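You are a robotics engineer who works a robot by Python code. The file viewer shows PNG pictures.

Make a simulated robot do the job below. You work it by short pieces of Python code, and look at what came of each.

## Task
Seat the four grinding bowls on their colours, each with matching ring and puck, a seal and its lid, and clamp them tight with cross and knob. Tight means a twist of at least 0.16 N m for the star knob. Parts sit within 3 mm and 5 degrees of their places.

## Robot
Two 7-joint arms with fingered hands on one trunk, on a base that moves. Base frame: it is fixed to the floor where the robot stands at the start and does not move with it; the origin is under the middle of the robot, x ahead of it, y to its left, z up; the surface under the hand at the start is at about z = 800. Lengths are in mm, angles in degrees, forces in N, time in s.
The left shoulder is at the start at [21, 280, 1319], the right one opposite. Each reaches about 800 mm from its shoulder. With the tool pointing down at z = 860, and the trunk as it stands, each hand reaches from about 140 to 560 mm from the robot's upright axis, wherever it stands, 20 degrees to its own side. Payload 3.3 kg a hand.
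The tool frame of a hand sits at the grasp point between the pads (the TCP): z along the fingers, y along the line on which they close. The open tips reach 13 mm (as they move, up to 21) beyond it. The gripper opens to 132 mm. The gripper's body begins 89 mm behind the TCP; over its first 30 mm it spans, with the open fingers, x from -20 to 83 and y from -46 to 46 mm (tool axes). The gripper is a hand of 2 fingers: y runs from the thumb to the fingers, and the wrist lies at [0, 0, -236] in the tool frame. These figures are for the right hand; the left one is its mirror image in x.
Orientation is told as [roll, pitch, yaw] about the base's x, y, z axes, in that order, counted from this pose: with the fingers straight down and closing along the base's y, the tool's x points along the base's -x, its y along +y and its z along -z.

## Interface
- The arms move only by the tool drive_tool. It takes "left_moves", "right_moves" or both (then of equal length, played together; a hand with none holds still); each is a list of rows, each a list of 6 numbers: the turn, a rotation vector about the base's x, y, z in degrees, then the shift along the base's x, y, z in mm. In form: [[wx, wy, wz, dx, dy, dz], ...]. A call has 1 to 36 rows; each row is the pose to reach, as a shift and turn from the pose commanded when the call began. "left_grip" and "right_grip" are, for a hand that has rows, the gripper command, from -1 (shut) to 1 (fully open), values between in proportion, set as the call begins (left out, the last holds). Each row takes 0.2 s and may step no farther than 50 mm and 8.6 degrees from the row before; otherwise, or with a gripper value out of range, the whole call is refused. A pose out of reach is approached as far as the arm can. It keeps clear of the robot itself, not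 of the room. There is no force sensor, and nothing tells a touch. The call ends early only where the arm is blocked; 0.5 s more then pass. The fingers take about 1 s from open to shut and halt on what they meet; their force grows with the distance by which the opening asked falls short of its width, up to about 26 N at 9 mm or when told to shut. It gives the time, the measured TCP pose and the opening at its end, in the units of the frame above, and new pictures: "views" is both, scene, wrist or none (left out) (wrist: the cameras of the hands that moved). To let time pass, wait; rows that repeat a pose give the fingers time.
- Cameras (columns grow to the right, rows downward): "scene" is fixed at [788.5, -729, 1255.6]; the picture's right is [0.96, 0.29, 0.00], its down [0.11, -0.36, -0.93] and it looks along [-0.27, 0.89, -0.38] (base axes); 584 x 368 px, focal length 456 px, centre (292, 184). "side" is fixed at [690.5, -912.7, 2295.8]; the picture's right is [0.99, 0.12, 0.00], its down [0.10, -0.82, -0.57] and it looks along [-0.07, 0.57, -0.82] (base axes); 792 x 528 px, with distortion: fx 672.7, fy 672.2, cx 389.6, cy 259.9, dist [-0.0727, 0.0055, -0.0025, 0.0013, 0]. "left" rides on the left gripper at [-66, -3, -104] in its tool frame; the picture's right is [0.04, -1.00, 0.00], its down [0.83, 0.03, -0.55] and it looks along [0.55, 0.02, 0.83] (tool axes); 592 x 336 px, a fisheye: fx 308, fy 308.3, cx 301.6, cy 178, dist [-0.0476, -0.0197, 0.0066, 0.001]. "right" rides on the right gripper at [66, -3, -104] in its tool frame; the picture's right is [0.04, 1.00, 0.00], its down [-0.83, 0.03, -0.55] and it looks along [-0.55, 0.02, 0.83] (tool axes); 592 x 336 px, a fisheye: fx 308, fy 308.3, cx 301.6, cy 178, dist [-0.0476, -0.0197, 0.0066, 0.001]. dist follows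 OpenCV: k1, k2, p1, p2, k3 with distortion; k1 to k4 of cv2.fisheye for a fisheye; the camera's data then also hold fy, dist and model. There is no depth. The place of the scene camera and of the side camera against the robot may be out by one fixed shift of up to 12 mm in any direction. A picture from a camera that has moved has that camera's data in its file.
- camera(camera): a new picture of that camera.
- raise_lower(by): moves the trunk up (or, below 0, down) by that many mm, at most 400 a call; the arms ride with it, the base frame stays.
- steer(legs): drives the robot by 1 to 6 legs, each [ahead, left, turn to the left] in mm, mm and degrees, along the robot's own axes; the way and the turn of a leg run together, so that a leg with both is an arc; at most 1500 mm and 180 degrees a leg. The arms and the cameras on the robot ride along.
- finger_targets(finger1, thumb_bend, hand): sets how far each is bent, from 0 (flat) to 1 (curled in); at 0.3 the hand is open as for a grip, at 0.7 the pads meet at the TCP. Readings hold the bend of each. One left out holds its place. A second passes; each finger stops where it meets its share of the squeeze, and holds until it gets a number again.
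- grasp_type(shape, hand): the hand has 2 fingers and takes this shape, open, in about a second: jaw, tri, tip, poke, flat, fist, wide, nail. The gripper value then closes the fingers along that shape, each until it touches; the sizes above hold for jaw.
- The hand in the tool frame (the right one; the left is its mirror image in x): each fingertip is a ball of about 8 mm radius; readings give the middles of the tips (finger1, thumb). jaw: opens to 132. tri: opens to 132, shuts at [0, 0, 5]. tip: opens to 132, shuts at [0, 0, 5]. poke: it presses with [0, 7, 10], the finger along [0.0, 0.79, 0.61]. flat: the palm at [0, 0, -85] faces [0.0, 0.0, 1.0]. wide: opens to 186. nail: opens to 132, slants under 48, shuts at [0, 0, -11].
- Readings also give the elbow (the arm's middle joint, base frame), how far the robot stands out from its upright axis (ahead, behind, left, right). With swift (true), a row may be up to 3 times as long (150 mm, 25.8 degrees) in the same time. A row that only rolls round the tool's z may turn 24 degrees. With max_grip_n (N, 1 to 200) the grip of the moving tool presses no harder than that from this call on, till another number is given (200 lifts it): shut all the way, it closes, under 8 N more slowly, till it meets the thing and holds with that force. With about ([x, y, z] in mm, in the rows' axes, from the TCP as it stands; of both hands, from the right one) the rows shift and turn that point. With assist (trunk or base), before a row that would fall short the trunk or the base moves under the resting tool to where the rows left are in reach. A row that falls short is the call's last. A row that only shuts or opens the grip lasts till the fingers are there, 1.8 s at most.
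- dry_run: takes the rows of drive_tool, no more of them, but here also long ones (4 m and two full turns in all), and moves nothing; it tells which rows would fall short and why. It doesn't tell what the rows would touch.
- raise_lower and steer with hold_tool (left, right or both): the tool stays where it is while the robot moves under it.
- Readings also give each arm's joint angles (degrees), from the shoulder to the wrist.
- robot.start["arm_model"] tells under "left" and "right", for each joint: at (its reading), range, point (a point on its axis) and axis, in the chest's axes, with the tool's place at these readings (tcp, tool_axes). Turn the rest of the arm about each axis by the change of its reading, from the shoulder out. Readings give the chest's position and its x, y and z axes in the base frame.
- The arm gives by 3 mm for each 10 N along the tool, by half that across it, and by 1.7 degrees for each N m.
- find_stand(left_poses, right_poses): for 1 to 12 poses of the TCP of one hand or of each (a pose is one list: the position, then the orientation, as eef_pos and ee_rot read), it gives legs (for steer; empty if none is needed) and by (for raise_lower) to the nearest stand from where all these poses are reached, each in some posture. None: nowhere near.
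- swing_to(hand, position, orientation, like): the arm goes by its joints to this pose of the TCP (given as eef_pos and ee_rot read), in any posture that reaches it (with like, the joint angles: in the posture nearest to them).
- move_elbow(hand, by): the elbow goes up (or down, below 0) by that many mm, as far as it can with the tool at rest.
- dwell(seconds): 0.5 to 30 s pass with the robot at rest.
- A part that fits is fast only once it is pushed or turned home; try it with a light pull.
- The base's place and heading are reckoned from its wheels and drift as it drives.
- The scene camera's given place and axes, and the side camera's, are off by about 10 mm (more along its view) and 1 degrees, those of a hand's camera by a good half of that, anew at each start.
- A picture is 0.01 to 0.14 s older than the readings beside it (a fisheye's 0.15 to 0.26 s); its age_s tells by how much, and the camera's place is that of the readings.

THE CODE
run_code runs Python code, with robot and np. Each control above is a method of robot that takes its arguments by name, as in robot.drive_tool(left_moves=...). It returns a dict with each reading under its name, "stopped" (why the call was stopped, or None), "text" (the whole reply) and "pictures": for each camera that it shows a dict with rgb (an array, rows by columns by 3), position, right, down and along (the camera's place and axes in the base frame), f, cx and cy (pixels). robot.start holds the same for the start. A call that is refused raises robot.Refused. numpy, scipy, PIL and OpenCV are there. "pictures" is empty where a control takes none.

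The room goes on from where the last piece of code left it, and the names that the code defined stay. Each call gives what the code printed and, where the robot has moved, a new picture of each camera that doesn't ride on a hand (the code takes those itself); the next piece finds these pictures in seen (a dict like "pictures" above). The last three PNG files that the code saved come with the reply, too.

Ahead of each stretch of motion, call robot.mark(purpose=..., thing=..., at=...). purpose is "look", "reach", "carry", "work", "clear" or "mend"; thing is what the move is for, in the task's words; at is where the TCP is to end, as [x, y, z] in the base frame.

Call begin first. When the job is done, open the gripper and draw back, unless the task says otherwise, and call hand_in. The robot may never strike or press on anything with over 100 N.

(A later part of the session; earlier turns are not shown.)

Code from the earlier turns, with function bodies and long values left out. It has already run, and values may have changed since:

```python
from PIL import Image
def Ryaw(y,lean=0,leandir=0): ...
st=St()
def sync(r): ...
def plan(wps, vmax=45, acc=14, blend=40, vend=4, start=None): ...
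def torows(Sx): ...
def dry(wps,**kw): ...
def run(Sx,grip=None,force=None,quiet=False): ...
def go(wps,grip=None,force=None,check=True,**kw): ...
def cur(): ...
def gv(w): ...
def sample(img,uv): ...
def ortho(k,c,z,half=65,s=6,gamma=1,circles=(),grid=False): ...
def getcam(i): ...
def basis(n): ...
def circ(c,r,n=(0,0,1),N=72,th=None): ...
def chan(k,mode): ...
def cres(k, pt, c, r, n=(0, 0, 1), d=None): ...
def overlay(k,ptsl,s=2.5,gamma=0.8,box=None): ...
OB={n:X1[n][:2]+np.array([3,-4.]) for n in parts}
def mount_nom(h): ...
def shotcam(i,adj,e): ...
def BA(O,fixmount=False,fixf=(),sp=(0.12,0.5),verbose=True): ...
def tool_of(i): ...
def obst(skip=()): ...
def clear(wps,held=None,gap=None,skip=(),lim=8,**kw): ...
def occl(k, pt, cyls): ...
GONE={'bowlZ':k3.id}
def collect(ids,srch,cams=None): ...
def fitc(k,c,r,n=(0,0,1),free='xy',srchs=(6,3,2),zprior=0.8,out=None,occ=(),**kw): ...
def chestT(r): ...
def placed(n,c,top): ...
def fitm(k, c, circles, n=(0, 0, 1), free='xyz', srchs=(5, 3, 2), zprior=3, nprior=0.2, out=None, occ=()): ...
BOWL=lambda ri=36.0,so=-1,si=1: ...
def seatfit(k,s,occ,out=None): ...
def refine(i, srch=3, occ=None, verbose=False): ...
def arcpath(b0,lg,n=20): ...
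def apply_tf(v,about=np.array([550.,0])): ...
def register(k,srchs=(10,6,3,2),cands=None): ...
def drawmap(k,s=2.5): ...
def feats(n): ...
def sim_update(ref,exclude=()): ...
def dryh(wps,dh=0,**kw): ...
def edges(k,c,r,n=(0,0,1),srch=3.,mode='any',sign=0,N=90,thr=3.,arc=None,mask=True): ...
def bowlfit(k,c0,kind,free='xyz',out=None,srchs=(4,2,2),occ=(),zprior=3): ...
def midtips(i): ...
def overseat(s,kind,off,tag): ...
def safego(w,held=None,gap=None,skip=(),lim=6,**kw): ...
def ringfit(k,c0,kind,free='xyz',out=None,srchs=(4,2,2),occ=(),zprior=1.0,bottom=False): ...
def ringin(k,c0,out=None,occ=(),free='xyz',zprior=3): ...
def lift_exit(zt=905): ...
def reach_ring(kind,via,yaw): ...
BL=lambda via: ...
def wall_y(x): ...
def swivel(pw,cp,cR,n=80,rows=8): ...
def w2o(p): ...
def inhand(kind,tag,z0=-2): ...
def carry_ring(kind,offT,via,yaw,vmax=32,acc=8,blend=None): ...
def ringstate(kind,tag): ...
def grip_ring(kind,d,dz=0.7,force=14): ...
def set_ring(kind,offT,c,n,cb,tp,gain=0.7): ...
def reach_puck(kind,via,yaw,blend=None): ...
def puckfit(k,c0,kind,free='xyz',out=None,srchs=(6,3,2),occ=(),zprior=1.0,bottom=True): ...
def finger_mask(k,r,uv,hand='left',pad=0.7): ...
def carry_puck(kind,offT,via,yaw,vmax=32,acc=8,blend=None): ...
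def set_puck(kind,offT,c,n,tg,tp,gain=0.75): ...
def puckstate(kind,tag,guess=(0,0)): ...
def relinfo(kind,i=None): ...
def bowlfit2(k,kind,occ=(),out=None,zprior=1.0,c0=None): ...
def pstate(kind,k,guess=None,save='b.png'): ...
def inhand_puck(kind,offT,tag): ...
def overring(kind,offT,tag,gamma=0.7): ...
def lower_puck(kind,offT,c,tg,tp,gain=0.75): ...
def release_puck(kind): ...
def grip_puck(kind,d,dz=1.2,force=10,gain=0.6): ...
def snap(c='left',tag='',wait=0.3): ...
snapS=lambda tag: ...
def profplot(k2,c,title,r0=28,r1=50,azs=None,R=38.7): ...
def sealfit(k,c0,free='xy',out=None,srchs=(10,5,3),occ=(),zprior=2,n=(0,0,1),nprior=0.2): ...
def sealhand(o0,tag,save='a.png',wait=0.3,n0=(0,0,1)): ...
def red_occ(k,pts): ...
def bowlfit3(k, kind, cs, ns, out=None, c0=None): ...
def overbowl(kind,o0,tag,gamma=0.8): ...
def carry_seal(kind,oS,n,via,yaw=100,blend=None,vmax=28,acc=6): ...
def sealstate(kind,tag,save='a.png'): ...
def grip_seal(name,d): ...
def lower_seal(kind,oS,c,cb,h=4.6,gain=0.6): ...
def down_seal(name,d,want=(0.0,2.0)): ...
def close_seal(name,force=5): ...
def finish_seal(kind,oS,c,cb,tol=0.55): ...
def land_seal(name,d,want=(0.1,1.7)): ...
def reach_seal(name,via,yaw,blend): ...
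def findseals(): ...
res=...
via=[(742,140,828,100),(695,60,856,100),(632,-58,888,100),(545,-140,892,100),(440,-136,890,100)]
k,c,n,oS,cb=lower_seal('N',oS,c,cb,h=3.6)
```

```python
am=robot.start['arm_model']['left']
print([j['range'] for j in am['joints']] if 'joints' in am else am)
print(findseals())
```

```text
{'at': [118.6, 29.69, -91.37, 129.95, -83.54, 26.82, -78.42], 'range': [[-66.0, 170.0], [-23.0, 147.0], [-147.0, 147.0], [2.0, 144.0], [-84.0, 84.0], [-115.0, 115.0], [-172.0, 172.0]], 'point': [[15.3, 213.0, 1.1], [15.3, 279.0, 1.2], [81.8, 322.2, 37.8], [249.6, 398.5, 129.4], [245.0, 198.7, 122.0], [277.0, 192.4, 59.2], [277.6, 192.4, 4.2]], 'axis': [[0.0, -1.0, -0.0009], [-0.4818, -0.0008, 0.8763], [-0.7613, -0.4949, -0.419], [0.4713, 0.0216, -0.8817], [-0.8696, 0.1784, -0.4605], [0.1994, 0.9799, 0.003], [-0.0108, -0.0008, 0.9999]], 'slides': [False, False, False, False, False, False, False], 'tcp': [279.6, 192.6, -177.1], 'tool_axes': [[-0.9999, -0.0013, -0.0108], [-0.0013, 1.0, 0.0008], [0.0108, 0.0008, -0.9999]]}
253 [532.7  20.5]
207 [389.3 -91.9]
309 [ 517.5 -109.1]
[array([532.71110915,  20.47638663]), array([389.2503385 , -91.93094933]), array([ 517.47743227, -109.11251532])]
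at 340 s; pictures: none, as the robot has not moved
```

```python
p=OB['seal4']; A=OB['bowlA_p']
for yw in (130,145,160):
    w=[(*st.p[:2],897,100),(440,-136,897,100),(545,-135,897,100),(660,-10,893,105),(705,170,885,120),(650,350,865,yw),(*p,845,yw),(*p,828,yw)]
    print(yw,dry(w,blend=[12,30,50,80,80,60,14]))
    w2=w+[(*p,812,yw),(*p,825,yw),(660,380,825,yw),(720,250,825,yw),(715,130,828,yw),(640,40,875,yw),(540,0,890,yw),(*A,888,yw),(*A,868,yw)]
    Sx=plan(w2,blend=30); print(len(Sx))
    Sx=Sx[np.round(np.linspace(0,len(Sx)-1,36)).astype(int)]
    r=robot.dry_run(left_moves=torows(Sx)); print(r['text'][:600])
```

```text
130 every row is in reach
45
every row is in reach
left fingertips at the last pose, as now bent (base frame): [[381.0, -29.0, 865.0], [455.0, 33.0, 865.0]]
145 every row is in reach
45
every row is in reach
left fingertips at the last pose, as now bent (base frame): [[390.0, -37.0, 865.0], [445.0, 42.0, 865.0]]
160 every row is in reach
45
every row is in reach
left fingertips at the last pose, as now bent (base frame): [[401.0, -43.0, 865.0], [434.0, 48.0, 865.0]]
at 340 s; pictures: scene, side
```

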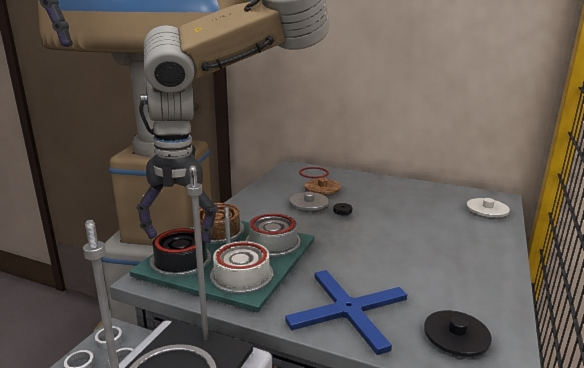

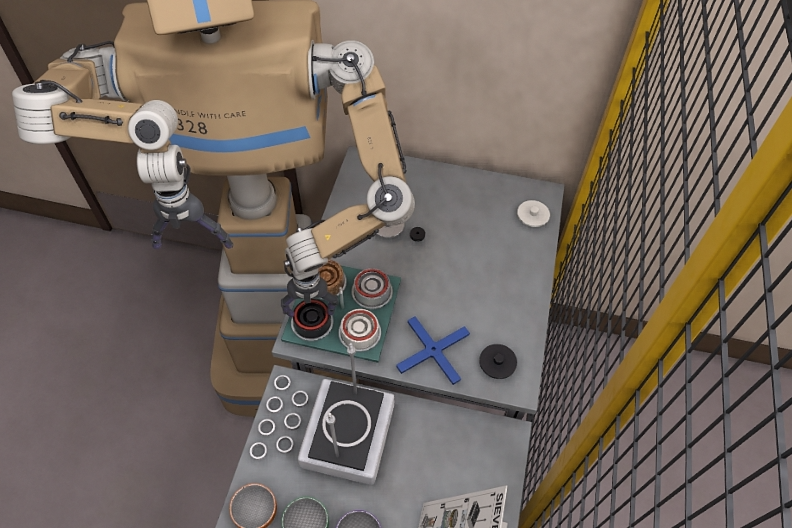

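```python
robot.mark(purpose='clear',thing='seal',at=[*st.p[:2],897])
yw=140
via=[(*st.p[:2],897,100),(440,-136,897,100),(545,-135,897,100),(660,-10,893,105),(705,170,885,118),(655,350,868,yw),(*p,848,yw)]
k,c,d=reach_seal('seal4',via,yw,blend=[12,30,50,80,80,60,16])
```

```text
t 345.0 pos [525.4, 424.5, 831.2] err [2.1 1.7 3.2] rot [0.1, 0.0, 139.9] gap 79.0 tips [[0.1, 47.2, 5.0], [1.1, -48.1, 5.7]] q [-30, 52, -115, 98, 67, -36, 14] elb [681, 316, 1208] chest [203.6, 173.4, 1371.2]
[522.8  424.58 805.29] 0.28 seal in tool [-1.92  0.42 25.7 ]
at 345 s; pictures: scene, side, c.png
```

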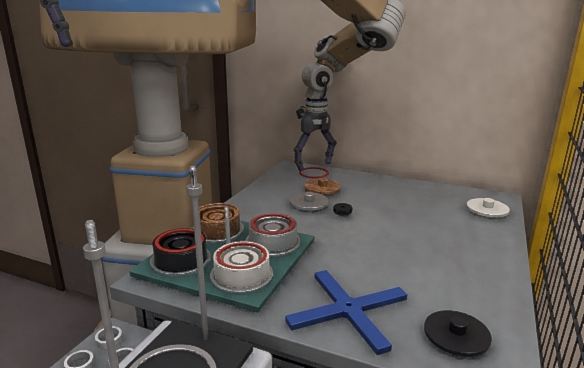

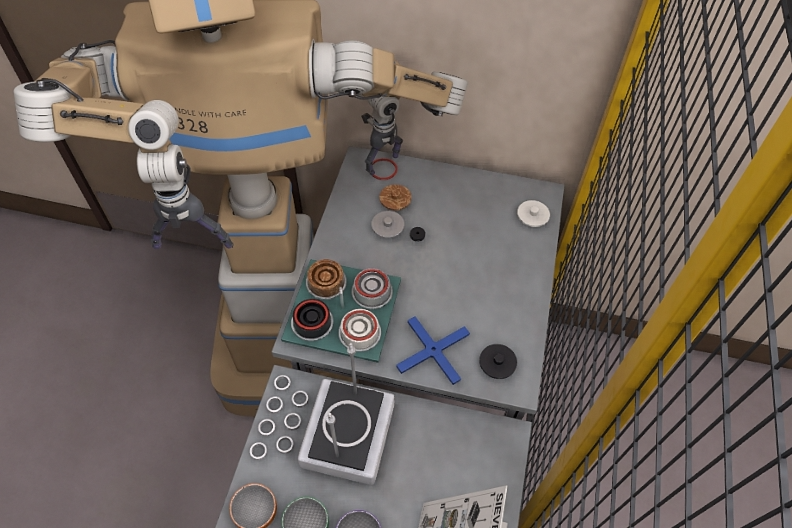

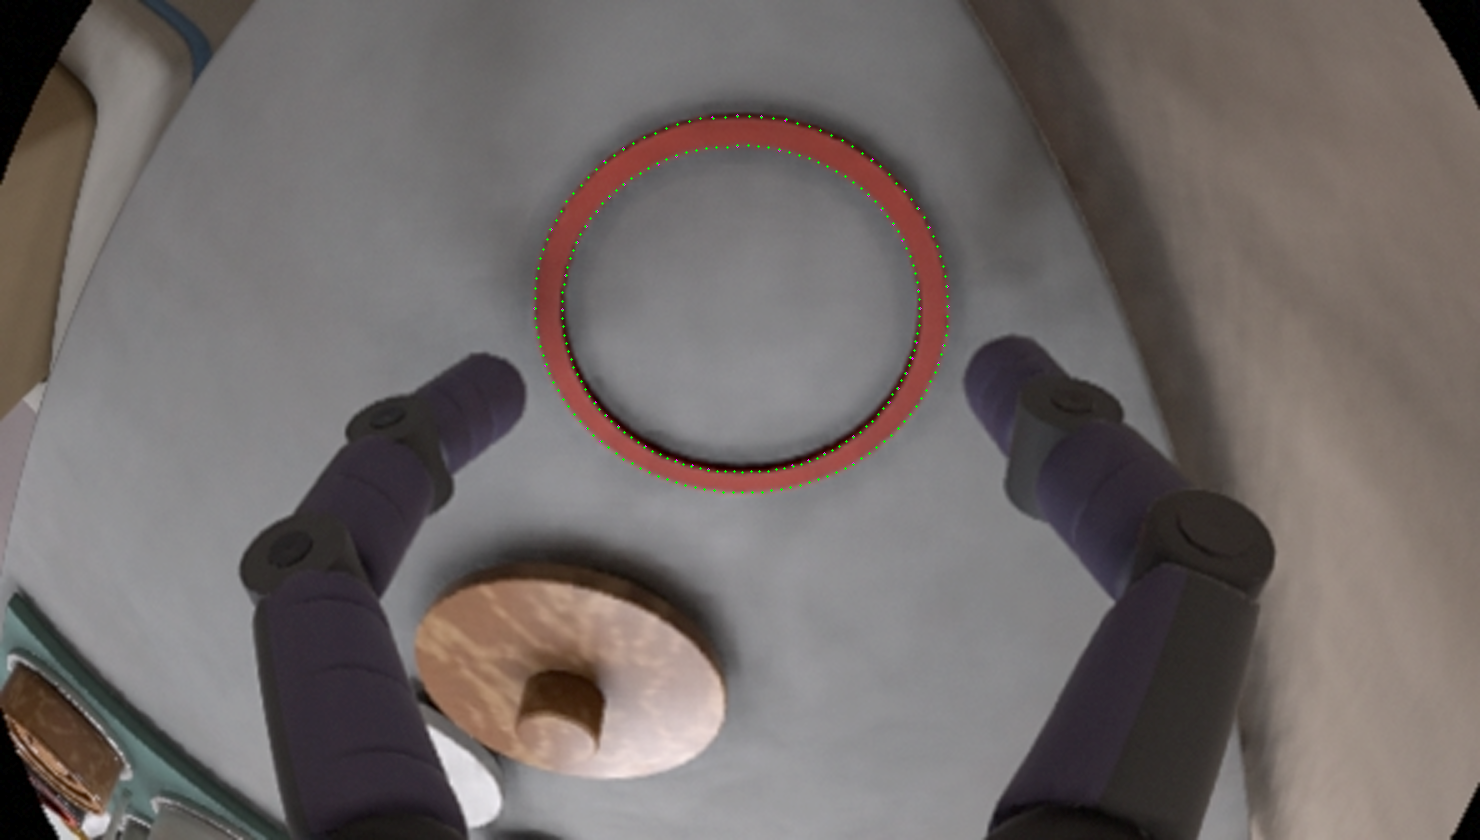

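```python
o=land_seal('seal4',d,want=(0,1.2)); print(o, st.p)
```

```text
t 346.0 pos [522.5, 423.6, 815.3] err [-0.2 -0.5  2.7] rot [0.1, 0.0, 139.9] gap 79.0 tips [[0.1, 47.2, 5.0], [1.1, -48.1, 5.7]] q [-29, 51, -114, 95, 63, -36, 17] elb [677, 314, 1198] chest [203.6, 173.4, 1371.2]
seal in tool [ 0.26 -0.09 11.71] n [-0.005  0.008  1.   ] 0.34
[ 0.26377309 -0.08774131 11.70872809] [522.65943934 424.12278937 812.59575661]
at 346 s; pictures: scene, side, a.png
```

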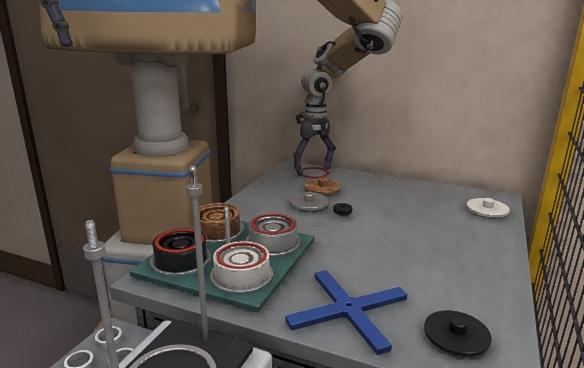

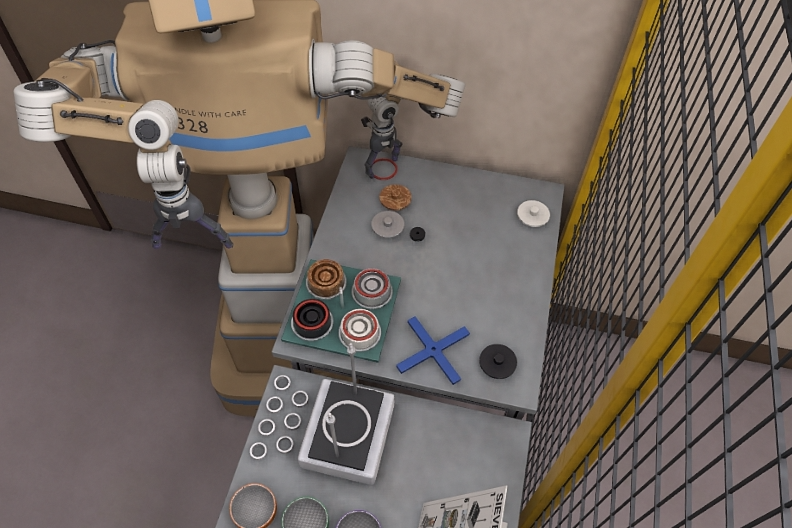

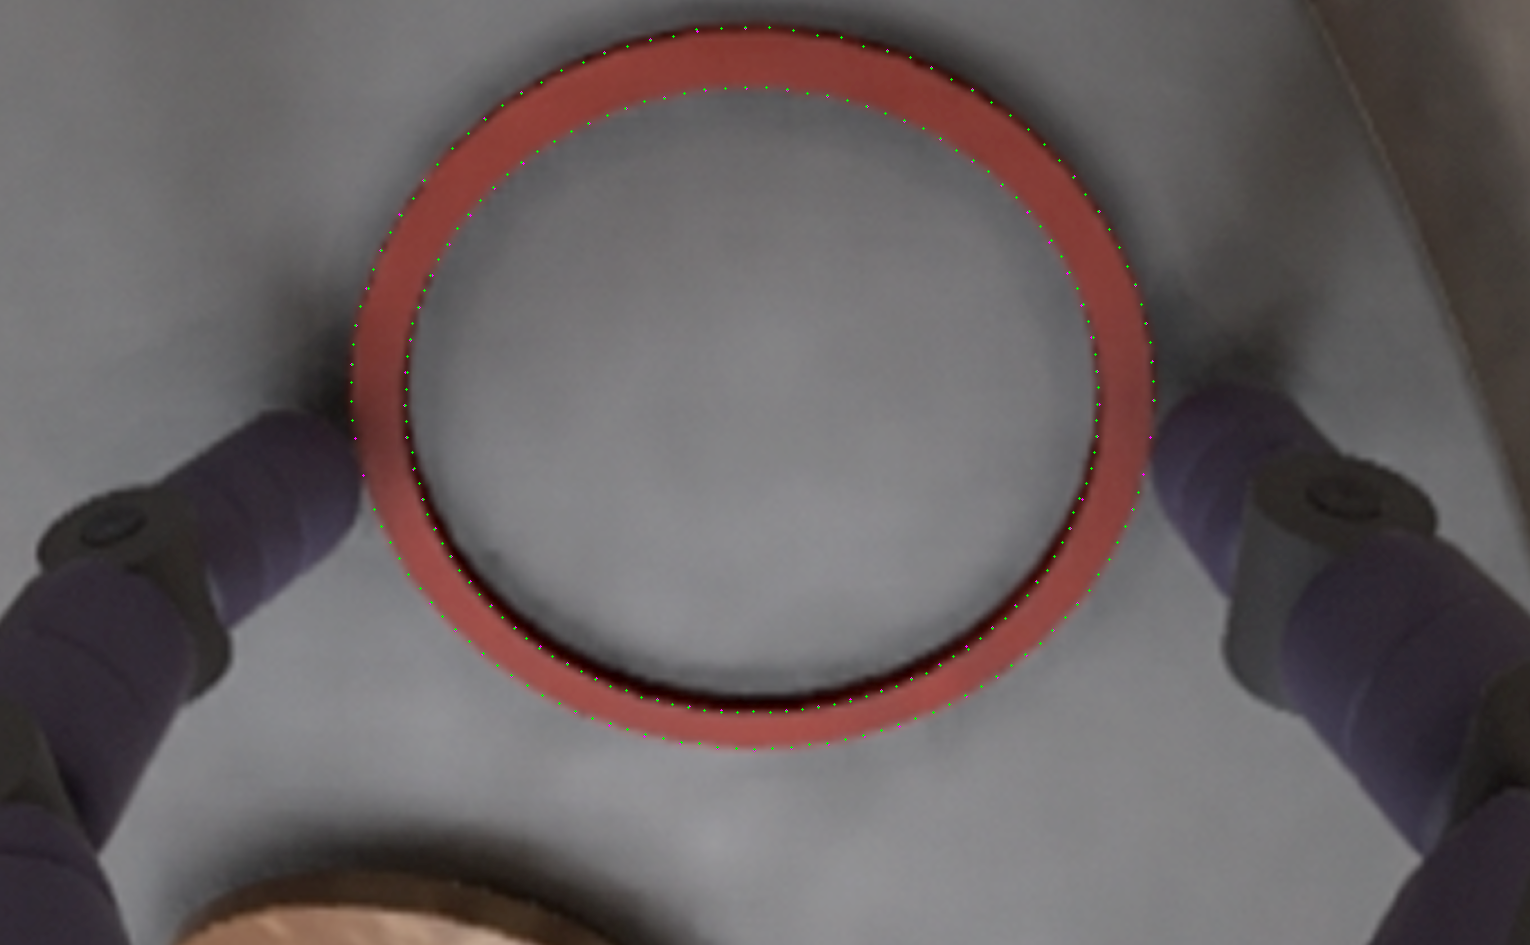

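```python
R=Ryaw(st.yaw); dd=0.7*(R@np.r_[o[0],o[1]-1.0,0])[:2]
run([cur()+[*dd,-1.4,0,0,0],cur()+[*dd,-2.2,0,0,0]])
k,c,n,o,_=sealhand([0,1,10],'at2seal4',save='a.png',wait=0.6); print(o,st.p)
```

```text
t 346.6 pos [523.3, 426.1, 814.0] err [0.  1.5 3.6] rot [0.2, 0.0, 139.9] gap 79.1 tips [[0.4, 48.3, 5.0], [1.1, -48.1, 5.7]] q [-29, 50, -114, 94, 63, -36, 17] elb [674, 319, 1198] chest [203.5, 173.2, 1371.3]
seal in tool [ 0.14 -0.03  9.62] n [-0.005  0.008  1.   ] 0.34
[ 0.13544034 -0.03422301  9.62173961] [523.29031332 424.58738505 810.39575661]
at 347 s; pictures: scene, side, a.png
```

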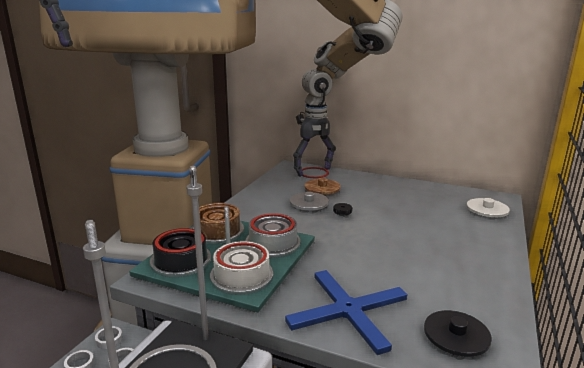

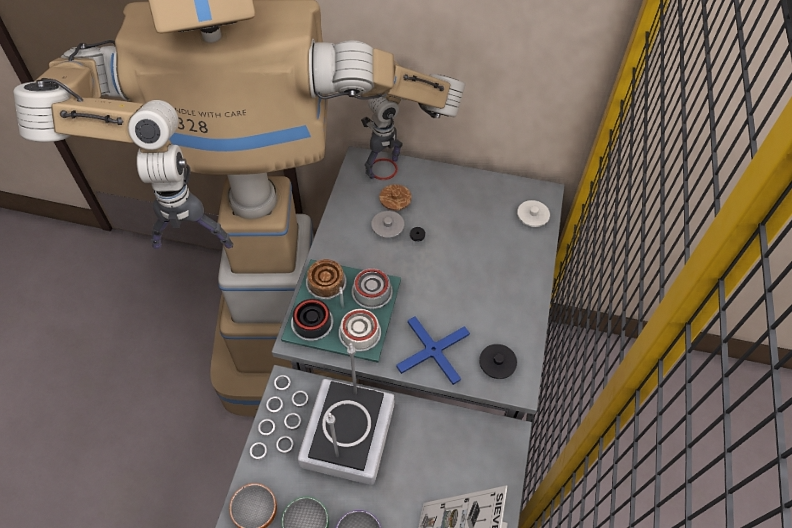

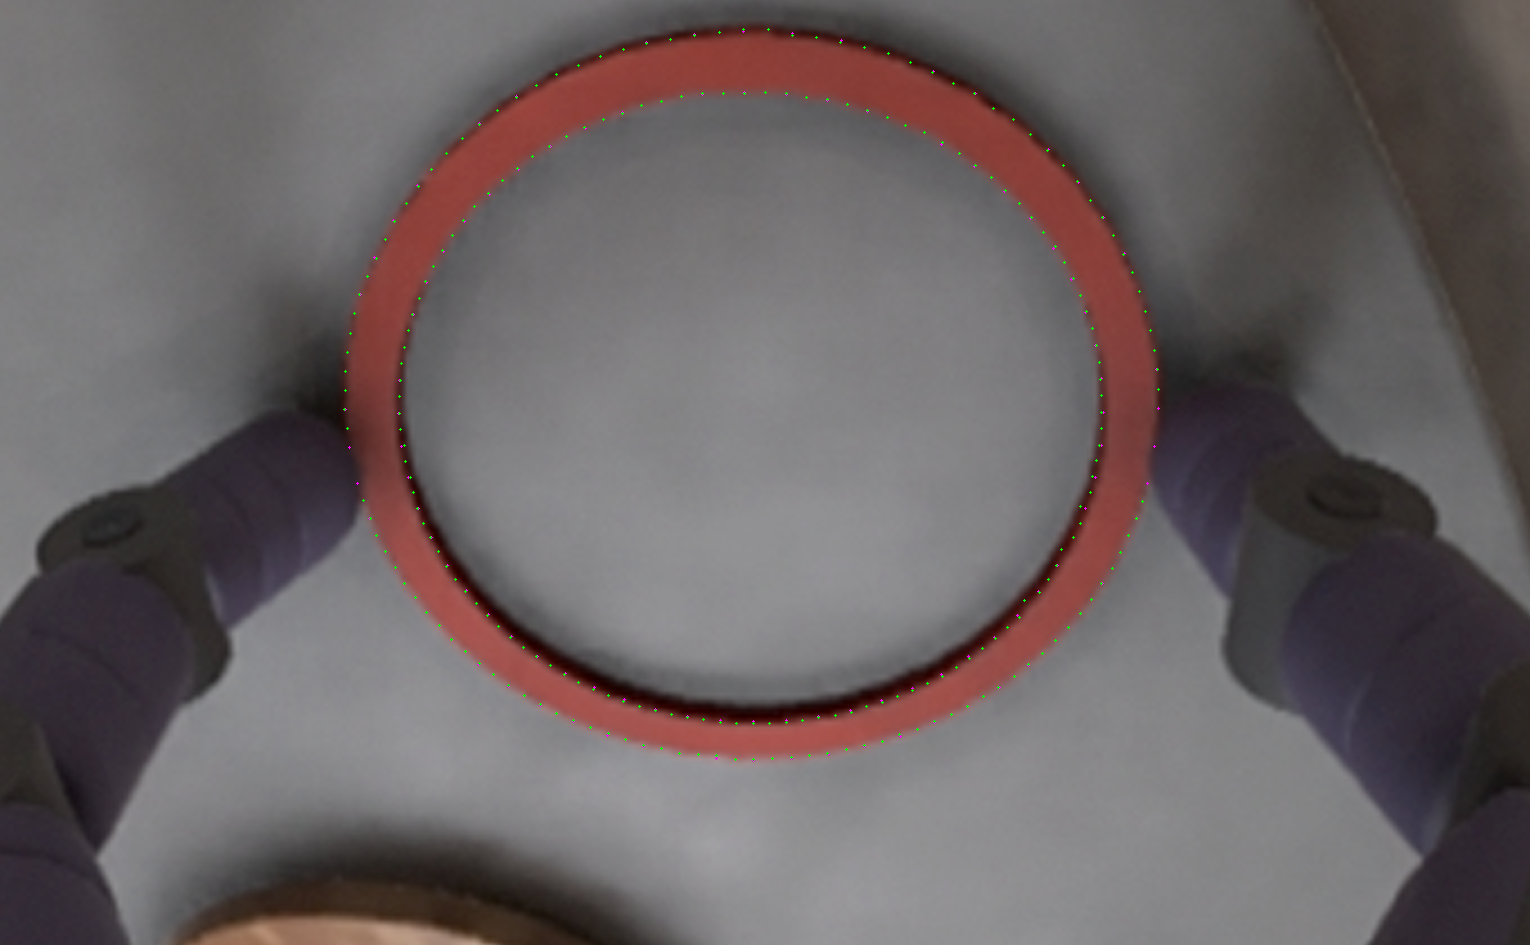

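```python
res=close_seal('seal4'); print(res, st.r['left_finger_gap'])
```

```text
t 347.6 pos [522.3, 425.4, 812.6] err [-1.   0.8  2.2] rot [0.1, -0.1, 139.9] gap 68.9 tips [[-0.3, 38.9, 3.0], [-0.4, -40.4, 3.2]] q [-29, 50, -114, 94, 63, -36, 17] elb [674, 319, 1198] chest [203.1, 173.0, 1371.3]
seal in tool [ 1.31 -0.08  9.92] n [-0.     0.002  1.   ] 0.29
t 349.2 pos [524.1, 423.9, 825.6] err [ 0.8 -0.7  2.2] rot [0.1, 0.0, 139.9] gap 68.0 tips [[-0.3, 38.9, 3.0], [-0.6, -39.5, 1.8]] q [-30, 52, -114, 97, 65, -36, 14] elb [681, 319, 1203] chest [203.6, 173.4, 1371.2]
seal in tool [ 1.28 -2.31  9.56] n [-0.011  0.004  1.   ] 0.29
seal in tool [ 1.28 -2.3   9.54] n [-0.011  0.004  1.   ] 0.31
(array([-0.01052039,  0.00366838,  0.99993793]), array([ 1.28316686, -2.29647551,  9.53613905])) 68.0
at 349 s; pictures: scene, side, b.png, c.png
```

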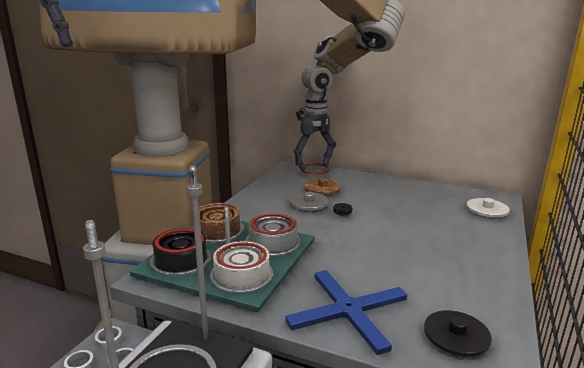

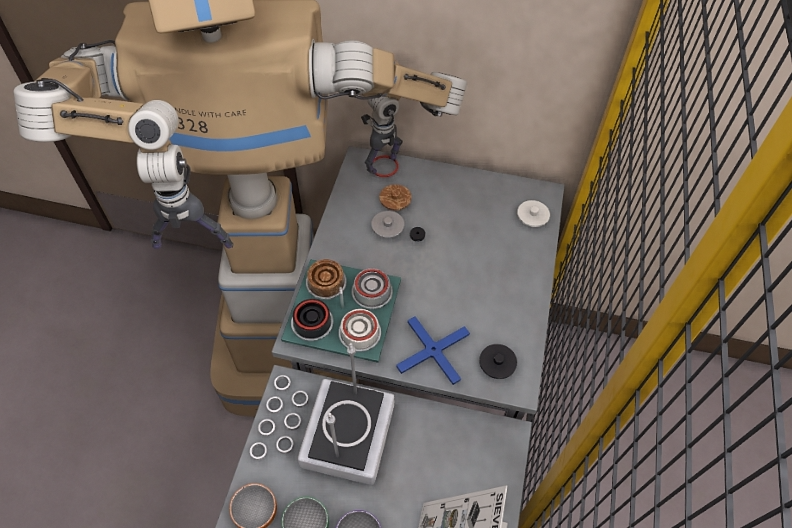

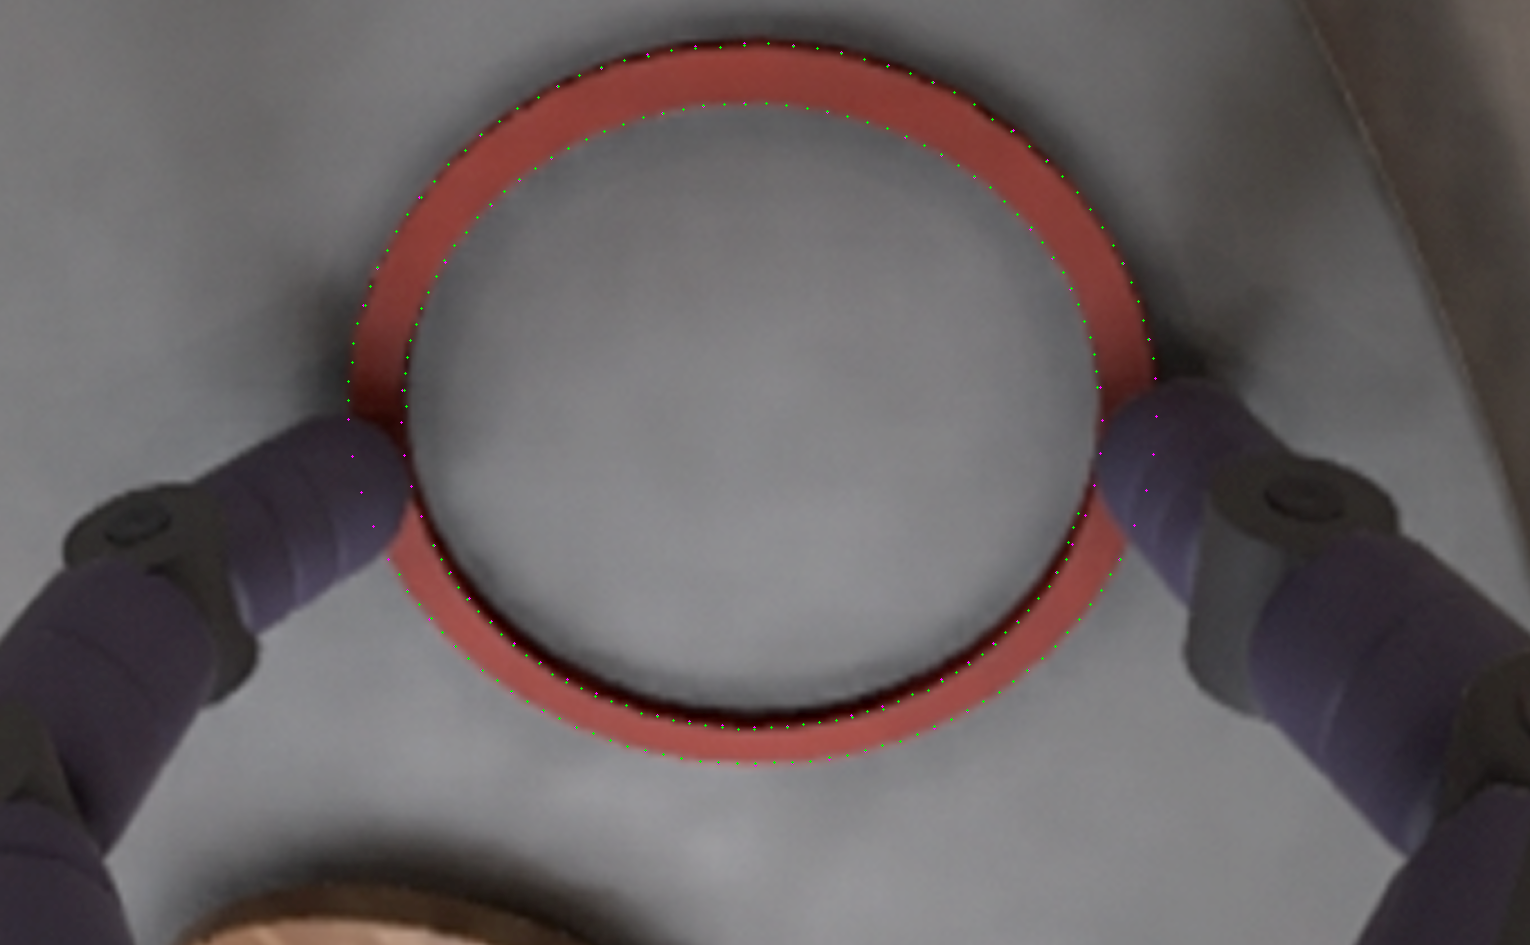

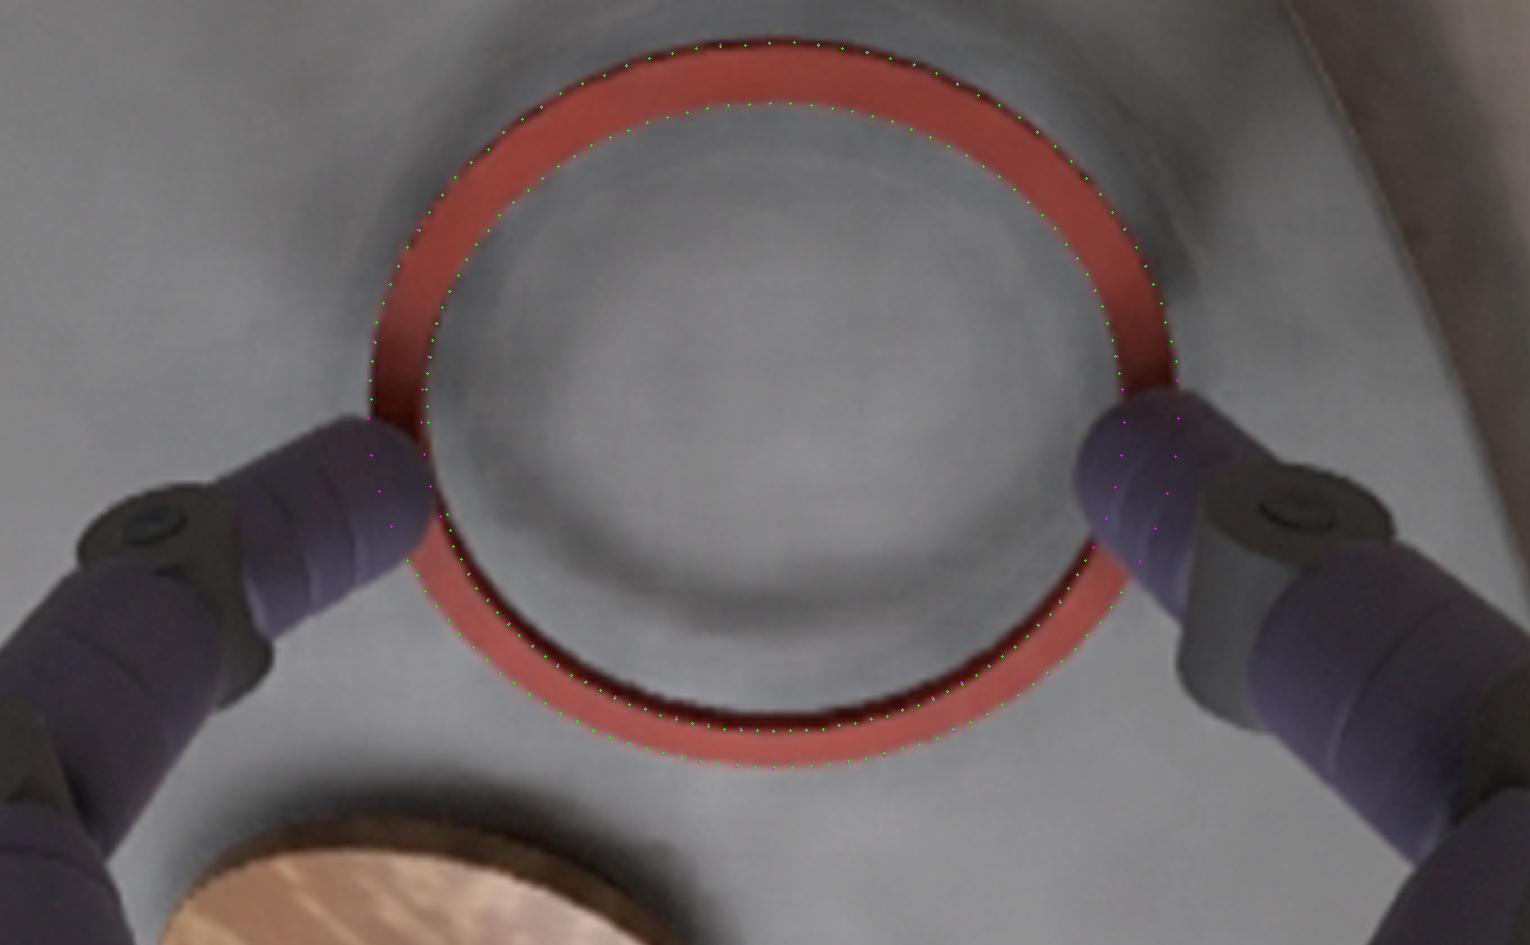

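```python
n,oS=res
robot.mark(purpose='carry',thing='seal',at=[*OB['bowlA_p'],872])
w=[(600,420,824,140),(680,385,824,140),(728,290,824,140),(730,150,826,140)]
print(len(plan(w,vmax=20,acc=4,blend=50,vend=6)))
safego(w,held=(43,15.5),vmax=20,acc=4,blend=50,vend=6)
if st.r['left_finger_gap']>60:
    via=[(700,95,852,140),(640,35,886,140),(540,2,890,140)]
    k,c,n,oS,cb=carry_seal('A',oS,n,via,yaw=140,blend=[30,40,50,12],vmax=22,acc=4.5)
    print(st.r['left_finger_gap'],c,cb,oS,n)
```

```text
24
CLEARANCE {'lidA': np.float64(1.0)}
Traceback (most recent call last):
  File "code174", line 5, in <module>
    safego(w,held=(43,15.5),vmax=20,acc=4,blend=50,vend=6)
    ~~~~~~^^^^^^^^^^^^^^^^^^^^^^^^^^^^^^^^^^^^^^^^^^^^^^^^
  File "code46", line 5, in safego
    if not clear(w,held=held,gap=gap,skip=skip,lim=lim,**pk): raise RuntimeError('clearance')
                                                              ^^^^^^^^^^^^^^^^^^^^^^^^^^^^^^^
RuntimeError: clearance
at 349 s; pictures: none, as the robot has not moved
```

```python
robot.mark(purpose='carry',thing='seal',at=[*OB['bowlA_p'],872])
w=[(605,422,826,140),(682,388,825,140),(728,290,824,140),(730,150,826,140)]
safego(w,held=(43,15.5),vmax=20,acc=4,blend=50,vend=6,lim=1)
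if st.r['left_finger_gap']>60:
    via=[(700,95,852,140),(640,35,886,140),(540,2,890,140)]
    k,c,n,oS,cb=carry_seal('A',oS,n,via,yaw=140,blend=[30,40,50,12],vmax=22,acc=4.5)
    print(st.r['left_finger_gap'],c,cb,oS,n)
```

```text
t 354.5 pos [729.7, 150.6, 827.9] err [-0.3  0.6  1.9] rot [0.1, 0.0, 139.9] gap 41.9 tips [[-0.5, 23.1, -10.7], [0.0, -40.6, -0.6]] q [13, 86, -89, 102, -15, -16, 48] elb [768, 205, 1326] chest [204.9, 171.6, 1372.6]
at 355 s; pictures: scene, side
```

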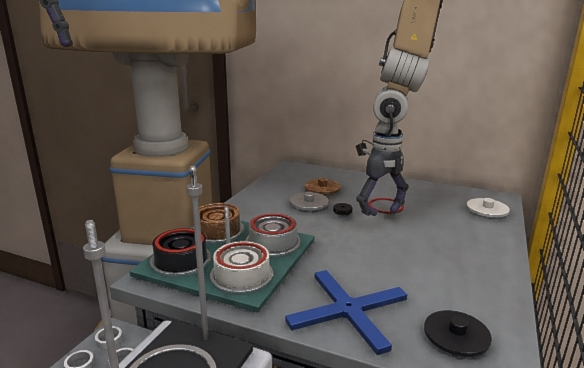

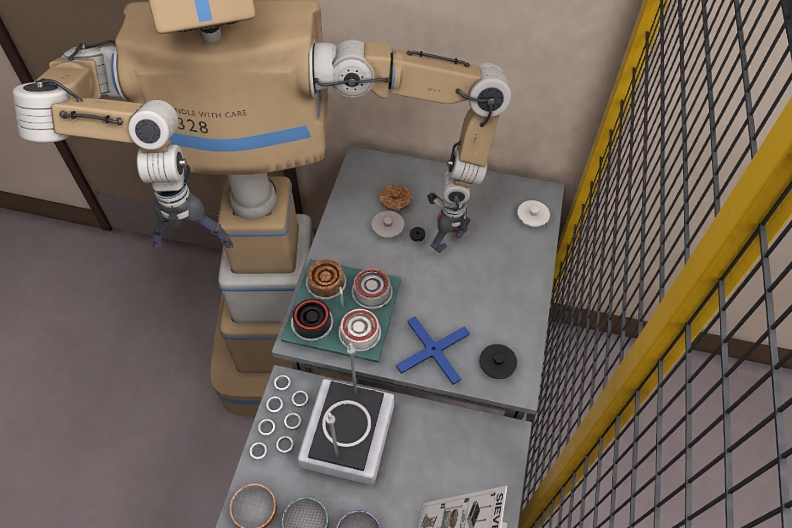

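```python
k=snap(tag='dropped4'); Image.fromarray(k.rgb).resize((1480,840),Image.BICUBIC).save('a.png')
print(robot.camera(camera='left')['text'][:1500])
```

```text
taken
at 357 s; pictures: a.png
```

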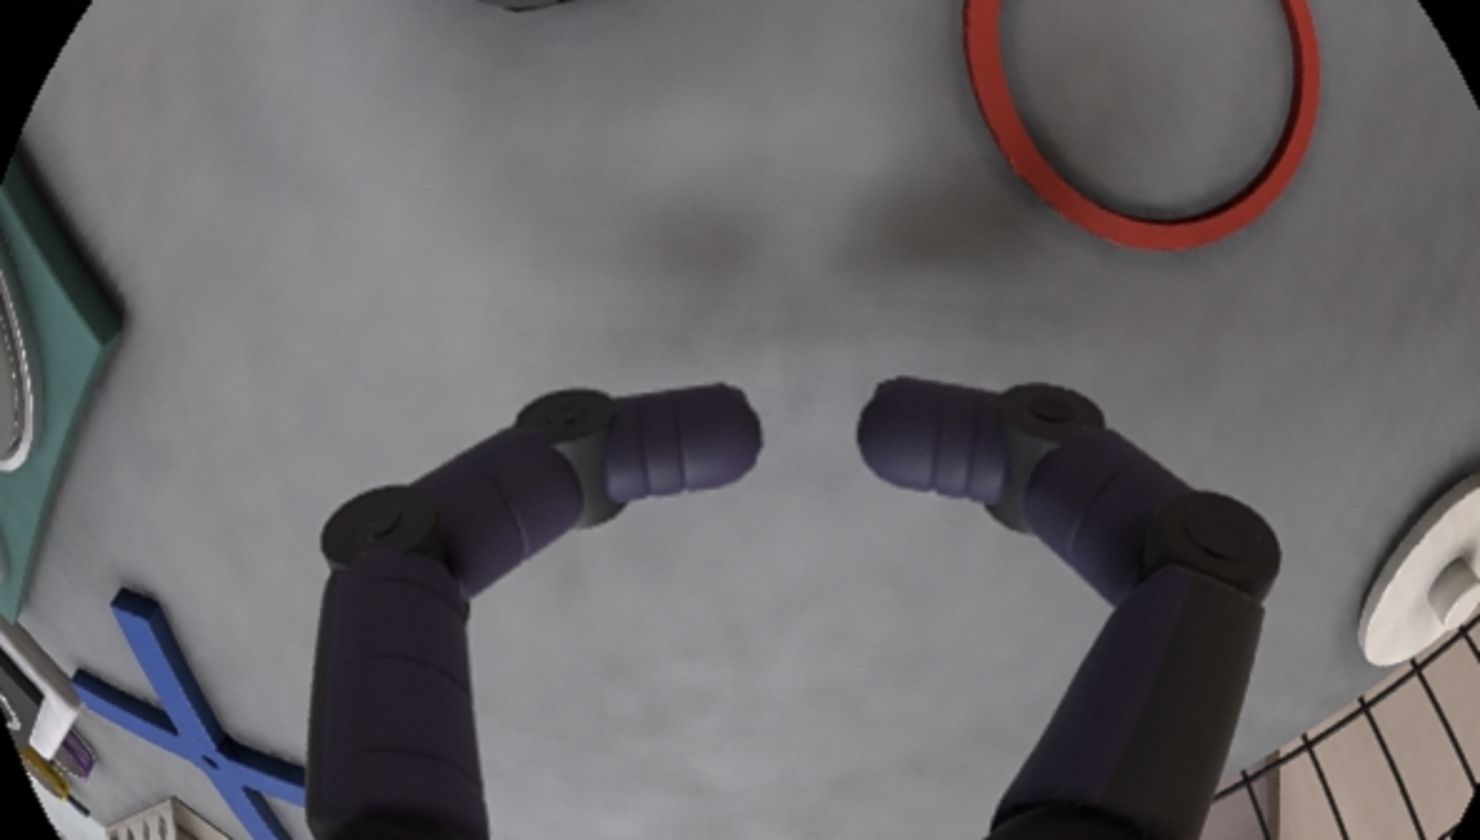

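```python
out=[]
d=k.ray(np.array([[1145/2.5,60/2.5]])); P=k.t+((803.7-k.t[2])/d[:,2])[:,None]*d; print(P)
c,n,e=sealfit(k,[*P[0,:2],804],free='xy',out=out,srchs=(14,6,3)); print(c,e)
Image.fromarray(overlay(k,out,s=2.5)).save('a.png')
OB['seal4']=c[:2].copy(); GONE.pop('seal4',None)
robot.mark(purpose='mend',thing='seal',at=[*c[:2],813])
r=robot.raise_lower(by=80,hold_tool='left'); print(r['text'][:1500]); sync(r); print(st.p,st.yaw,st.tilt)
```

```text
[[734.34830237 248.17712086 803.7       ]]
[736.34256013 254.17712728 804.        ] 0.39
time: 358.6
left_eef_pos: [729.4, 149.4, 825.9]
left_ee_rot: [0.1, 0.0, 139.9]
left_finger_gap: 0.1
left_shape: nail
left_bend: [0.76, 0.86]
left_fingertips: [[0.2, 3.5, -11.5], [0.7, -8.1, -10.7]]
left_joint angles: [13.9, 70.8, -94.6, 82.2, -9.6, -11.0, 47.1]
left_elbow: [747.2, 186.0, 1331.8]
right_eef_pos: [193.6, -171.0, 1275.8]
right_ee_rot: [-0.1, 0.1, -83.8]
right_finger_gap: 132.0
right_shape: jaw
right_bend: [0.3, 0.3]
right_fingertips: [[-0.4, 74.6, 5.7], [0.6, -74.1, 4.5]]
right_joint angles: [117.6, -1.1, -95.4, 90.4, -83.7, 27.5, 91.7]
right_elbow: [-14.5, -127.4, 1583.9]
trunk travel left (down, up): [-734.0, 27.0]
robot x, y, heading: [200.5, 174.0, -83.9]
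stands out: [383.0, 304.0, 607.0, 330.0]
chest position: [203.9, 172.6, 1449.4]
chest axes: [[0.1076, -0.9942, -0.0024], [0.9942, 0.1076, -0.0024], [0.0026, -0.0021, 1.0]]
[729.4 149.4 825.9] 139.9 [-0.07649214  0.06441236]
at 359 s; pictures: scene, side, a.png
```

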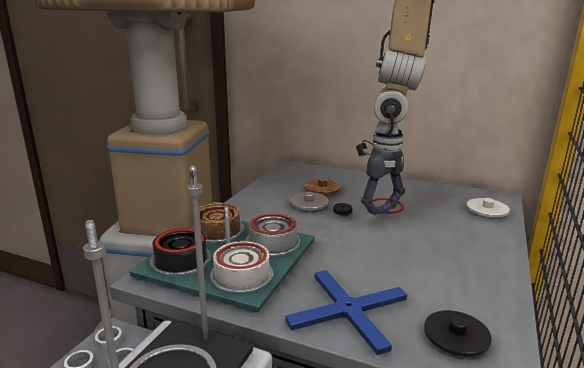

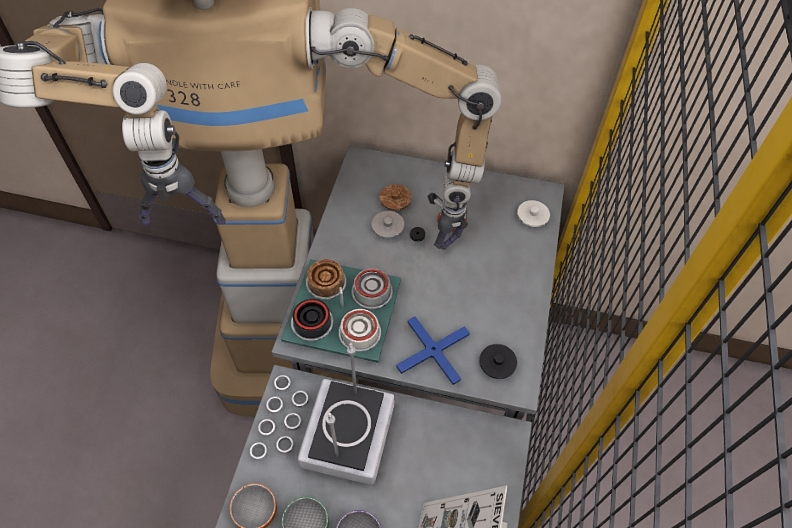

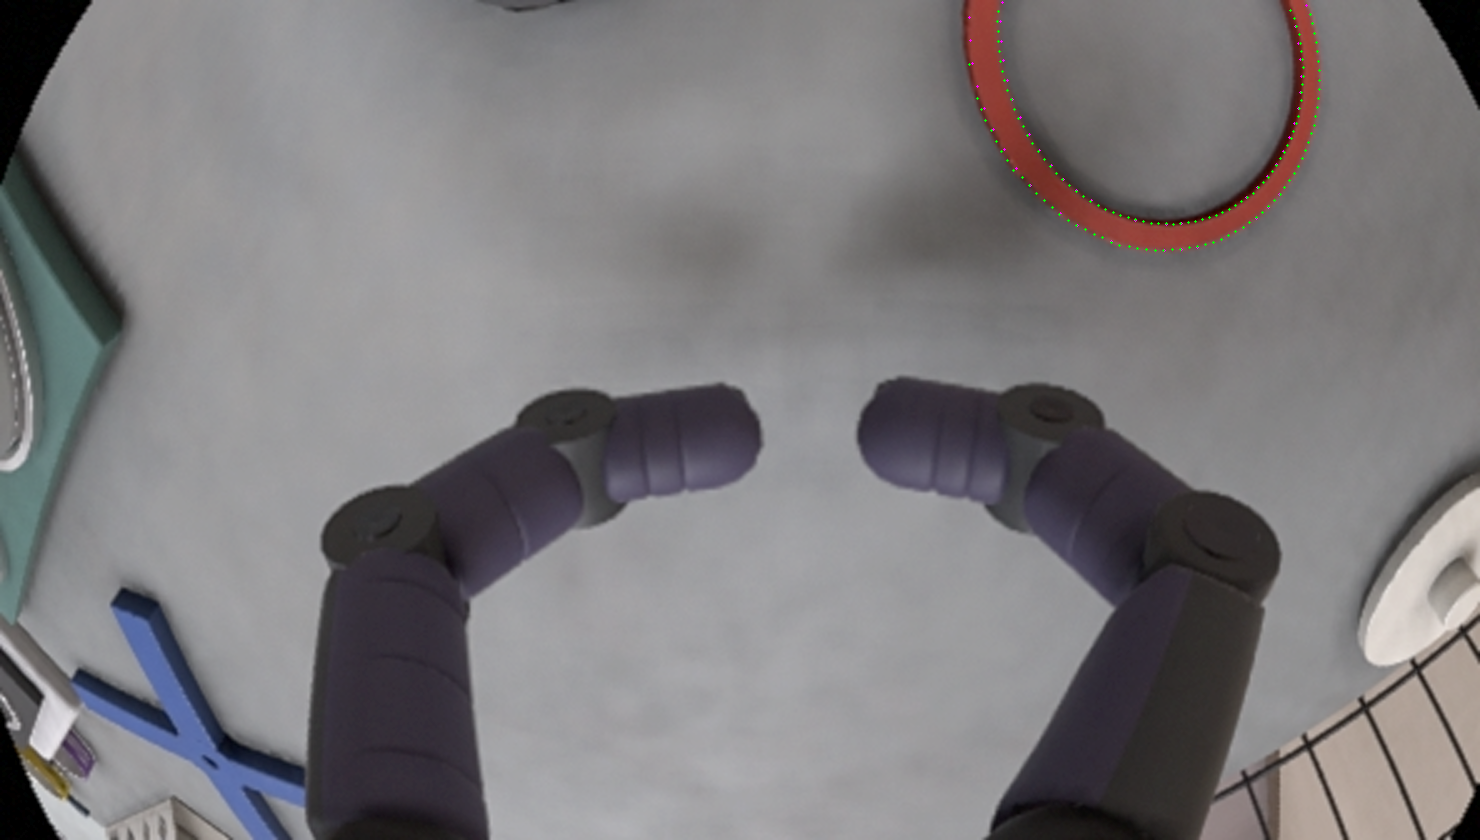

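```python
st.yaw=140.; st.tilt=np.zeros(2)
p=OB['seal4']; robot.mark(purpose='mend',thing='seal',at=[*p,813])
safego([(733,205,836,140),(*p,828,140)],gap=82,skip=['seal4'],blend=40,lim=5,vmax=24,acc=8,grip=gv(79),force=200)
k=snap(tag='hoverseal4b',wait=0.5); tp,tR=tool_of(k.id); out=[]
c,n,e=sealfit(k,[*p,804.5],free='xyz',zprior=10,out=out,srchs=(14,6,3)); d=c-tp; print(c.round(2),e,'seal in tool',(tR.T@d).round(2), st.r['left_finger_gap'])
Image.fromarray(overlay(k,out,s=2.5)).save('c.png')
```

```text
t 360.4 pos [735.3, 252.9, 826.7] err [-1.  -1.3 -1.3] rot [0.1, 0.0, 139.9] gap 78.7 tips [[0.2, 46.5, 4.4], [0.1, -48.2, 4.9]] q [-2, 72, -99, 80, 10, -8, 45] elb [750, 224, 1335] chest [204.9, 173.8, 1449.8]
[733.74 255.51 803.81] 0.21 seal in tool [-0.69 -1.27 23.89] 78.7
at 360 s; pictures: scene, side, c.png
```

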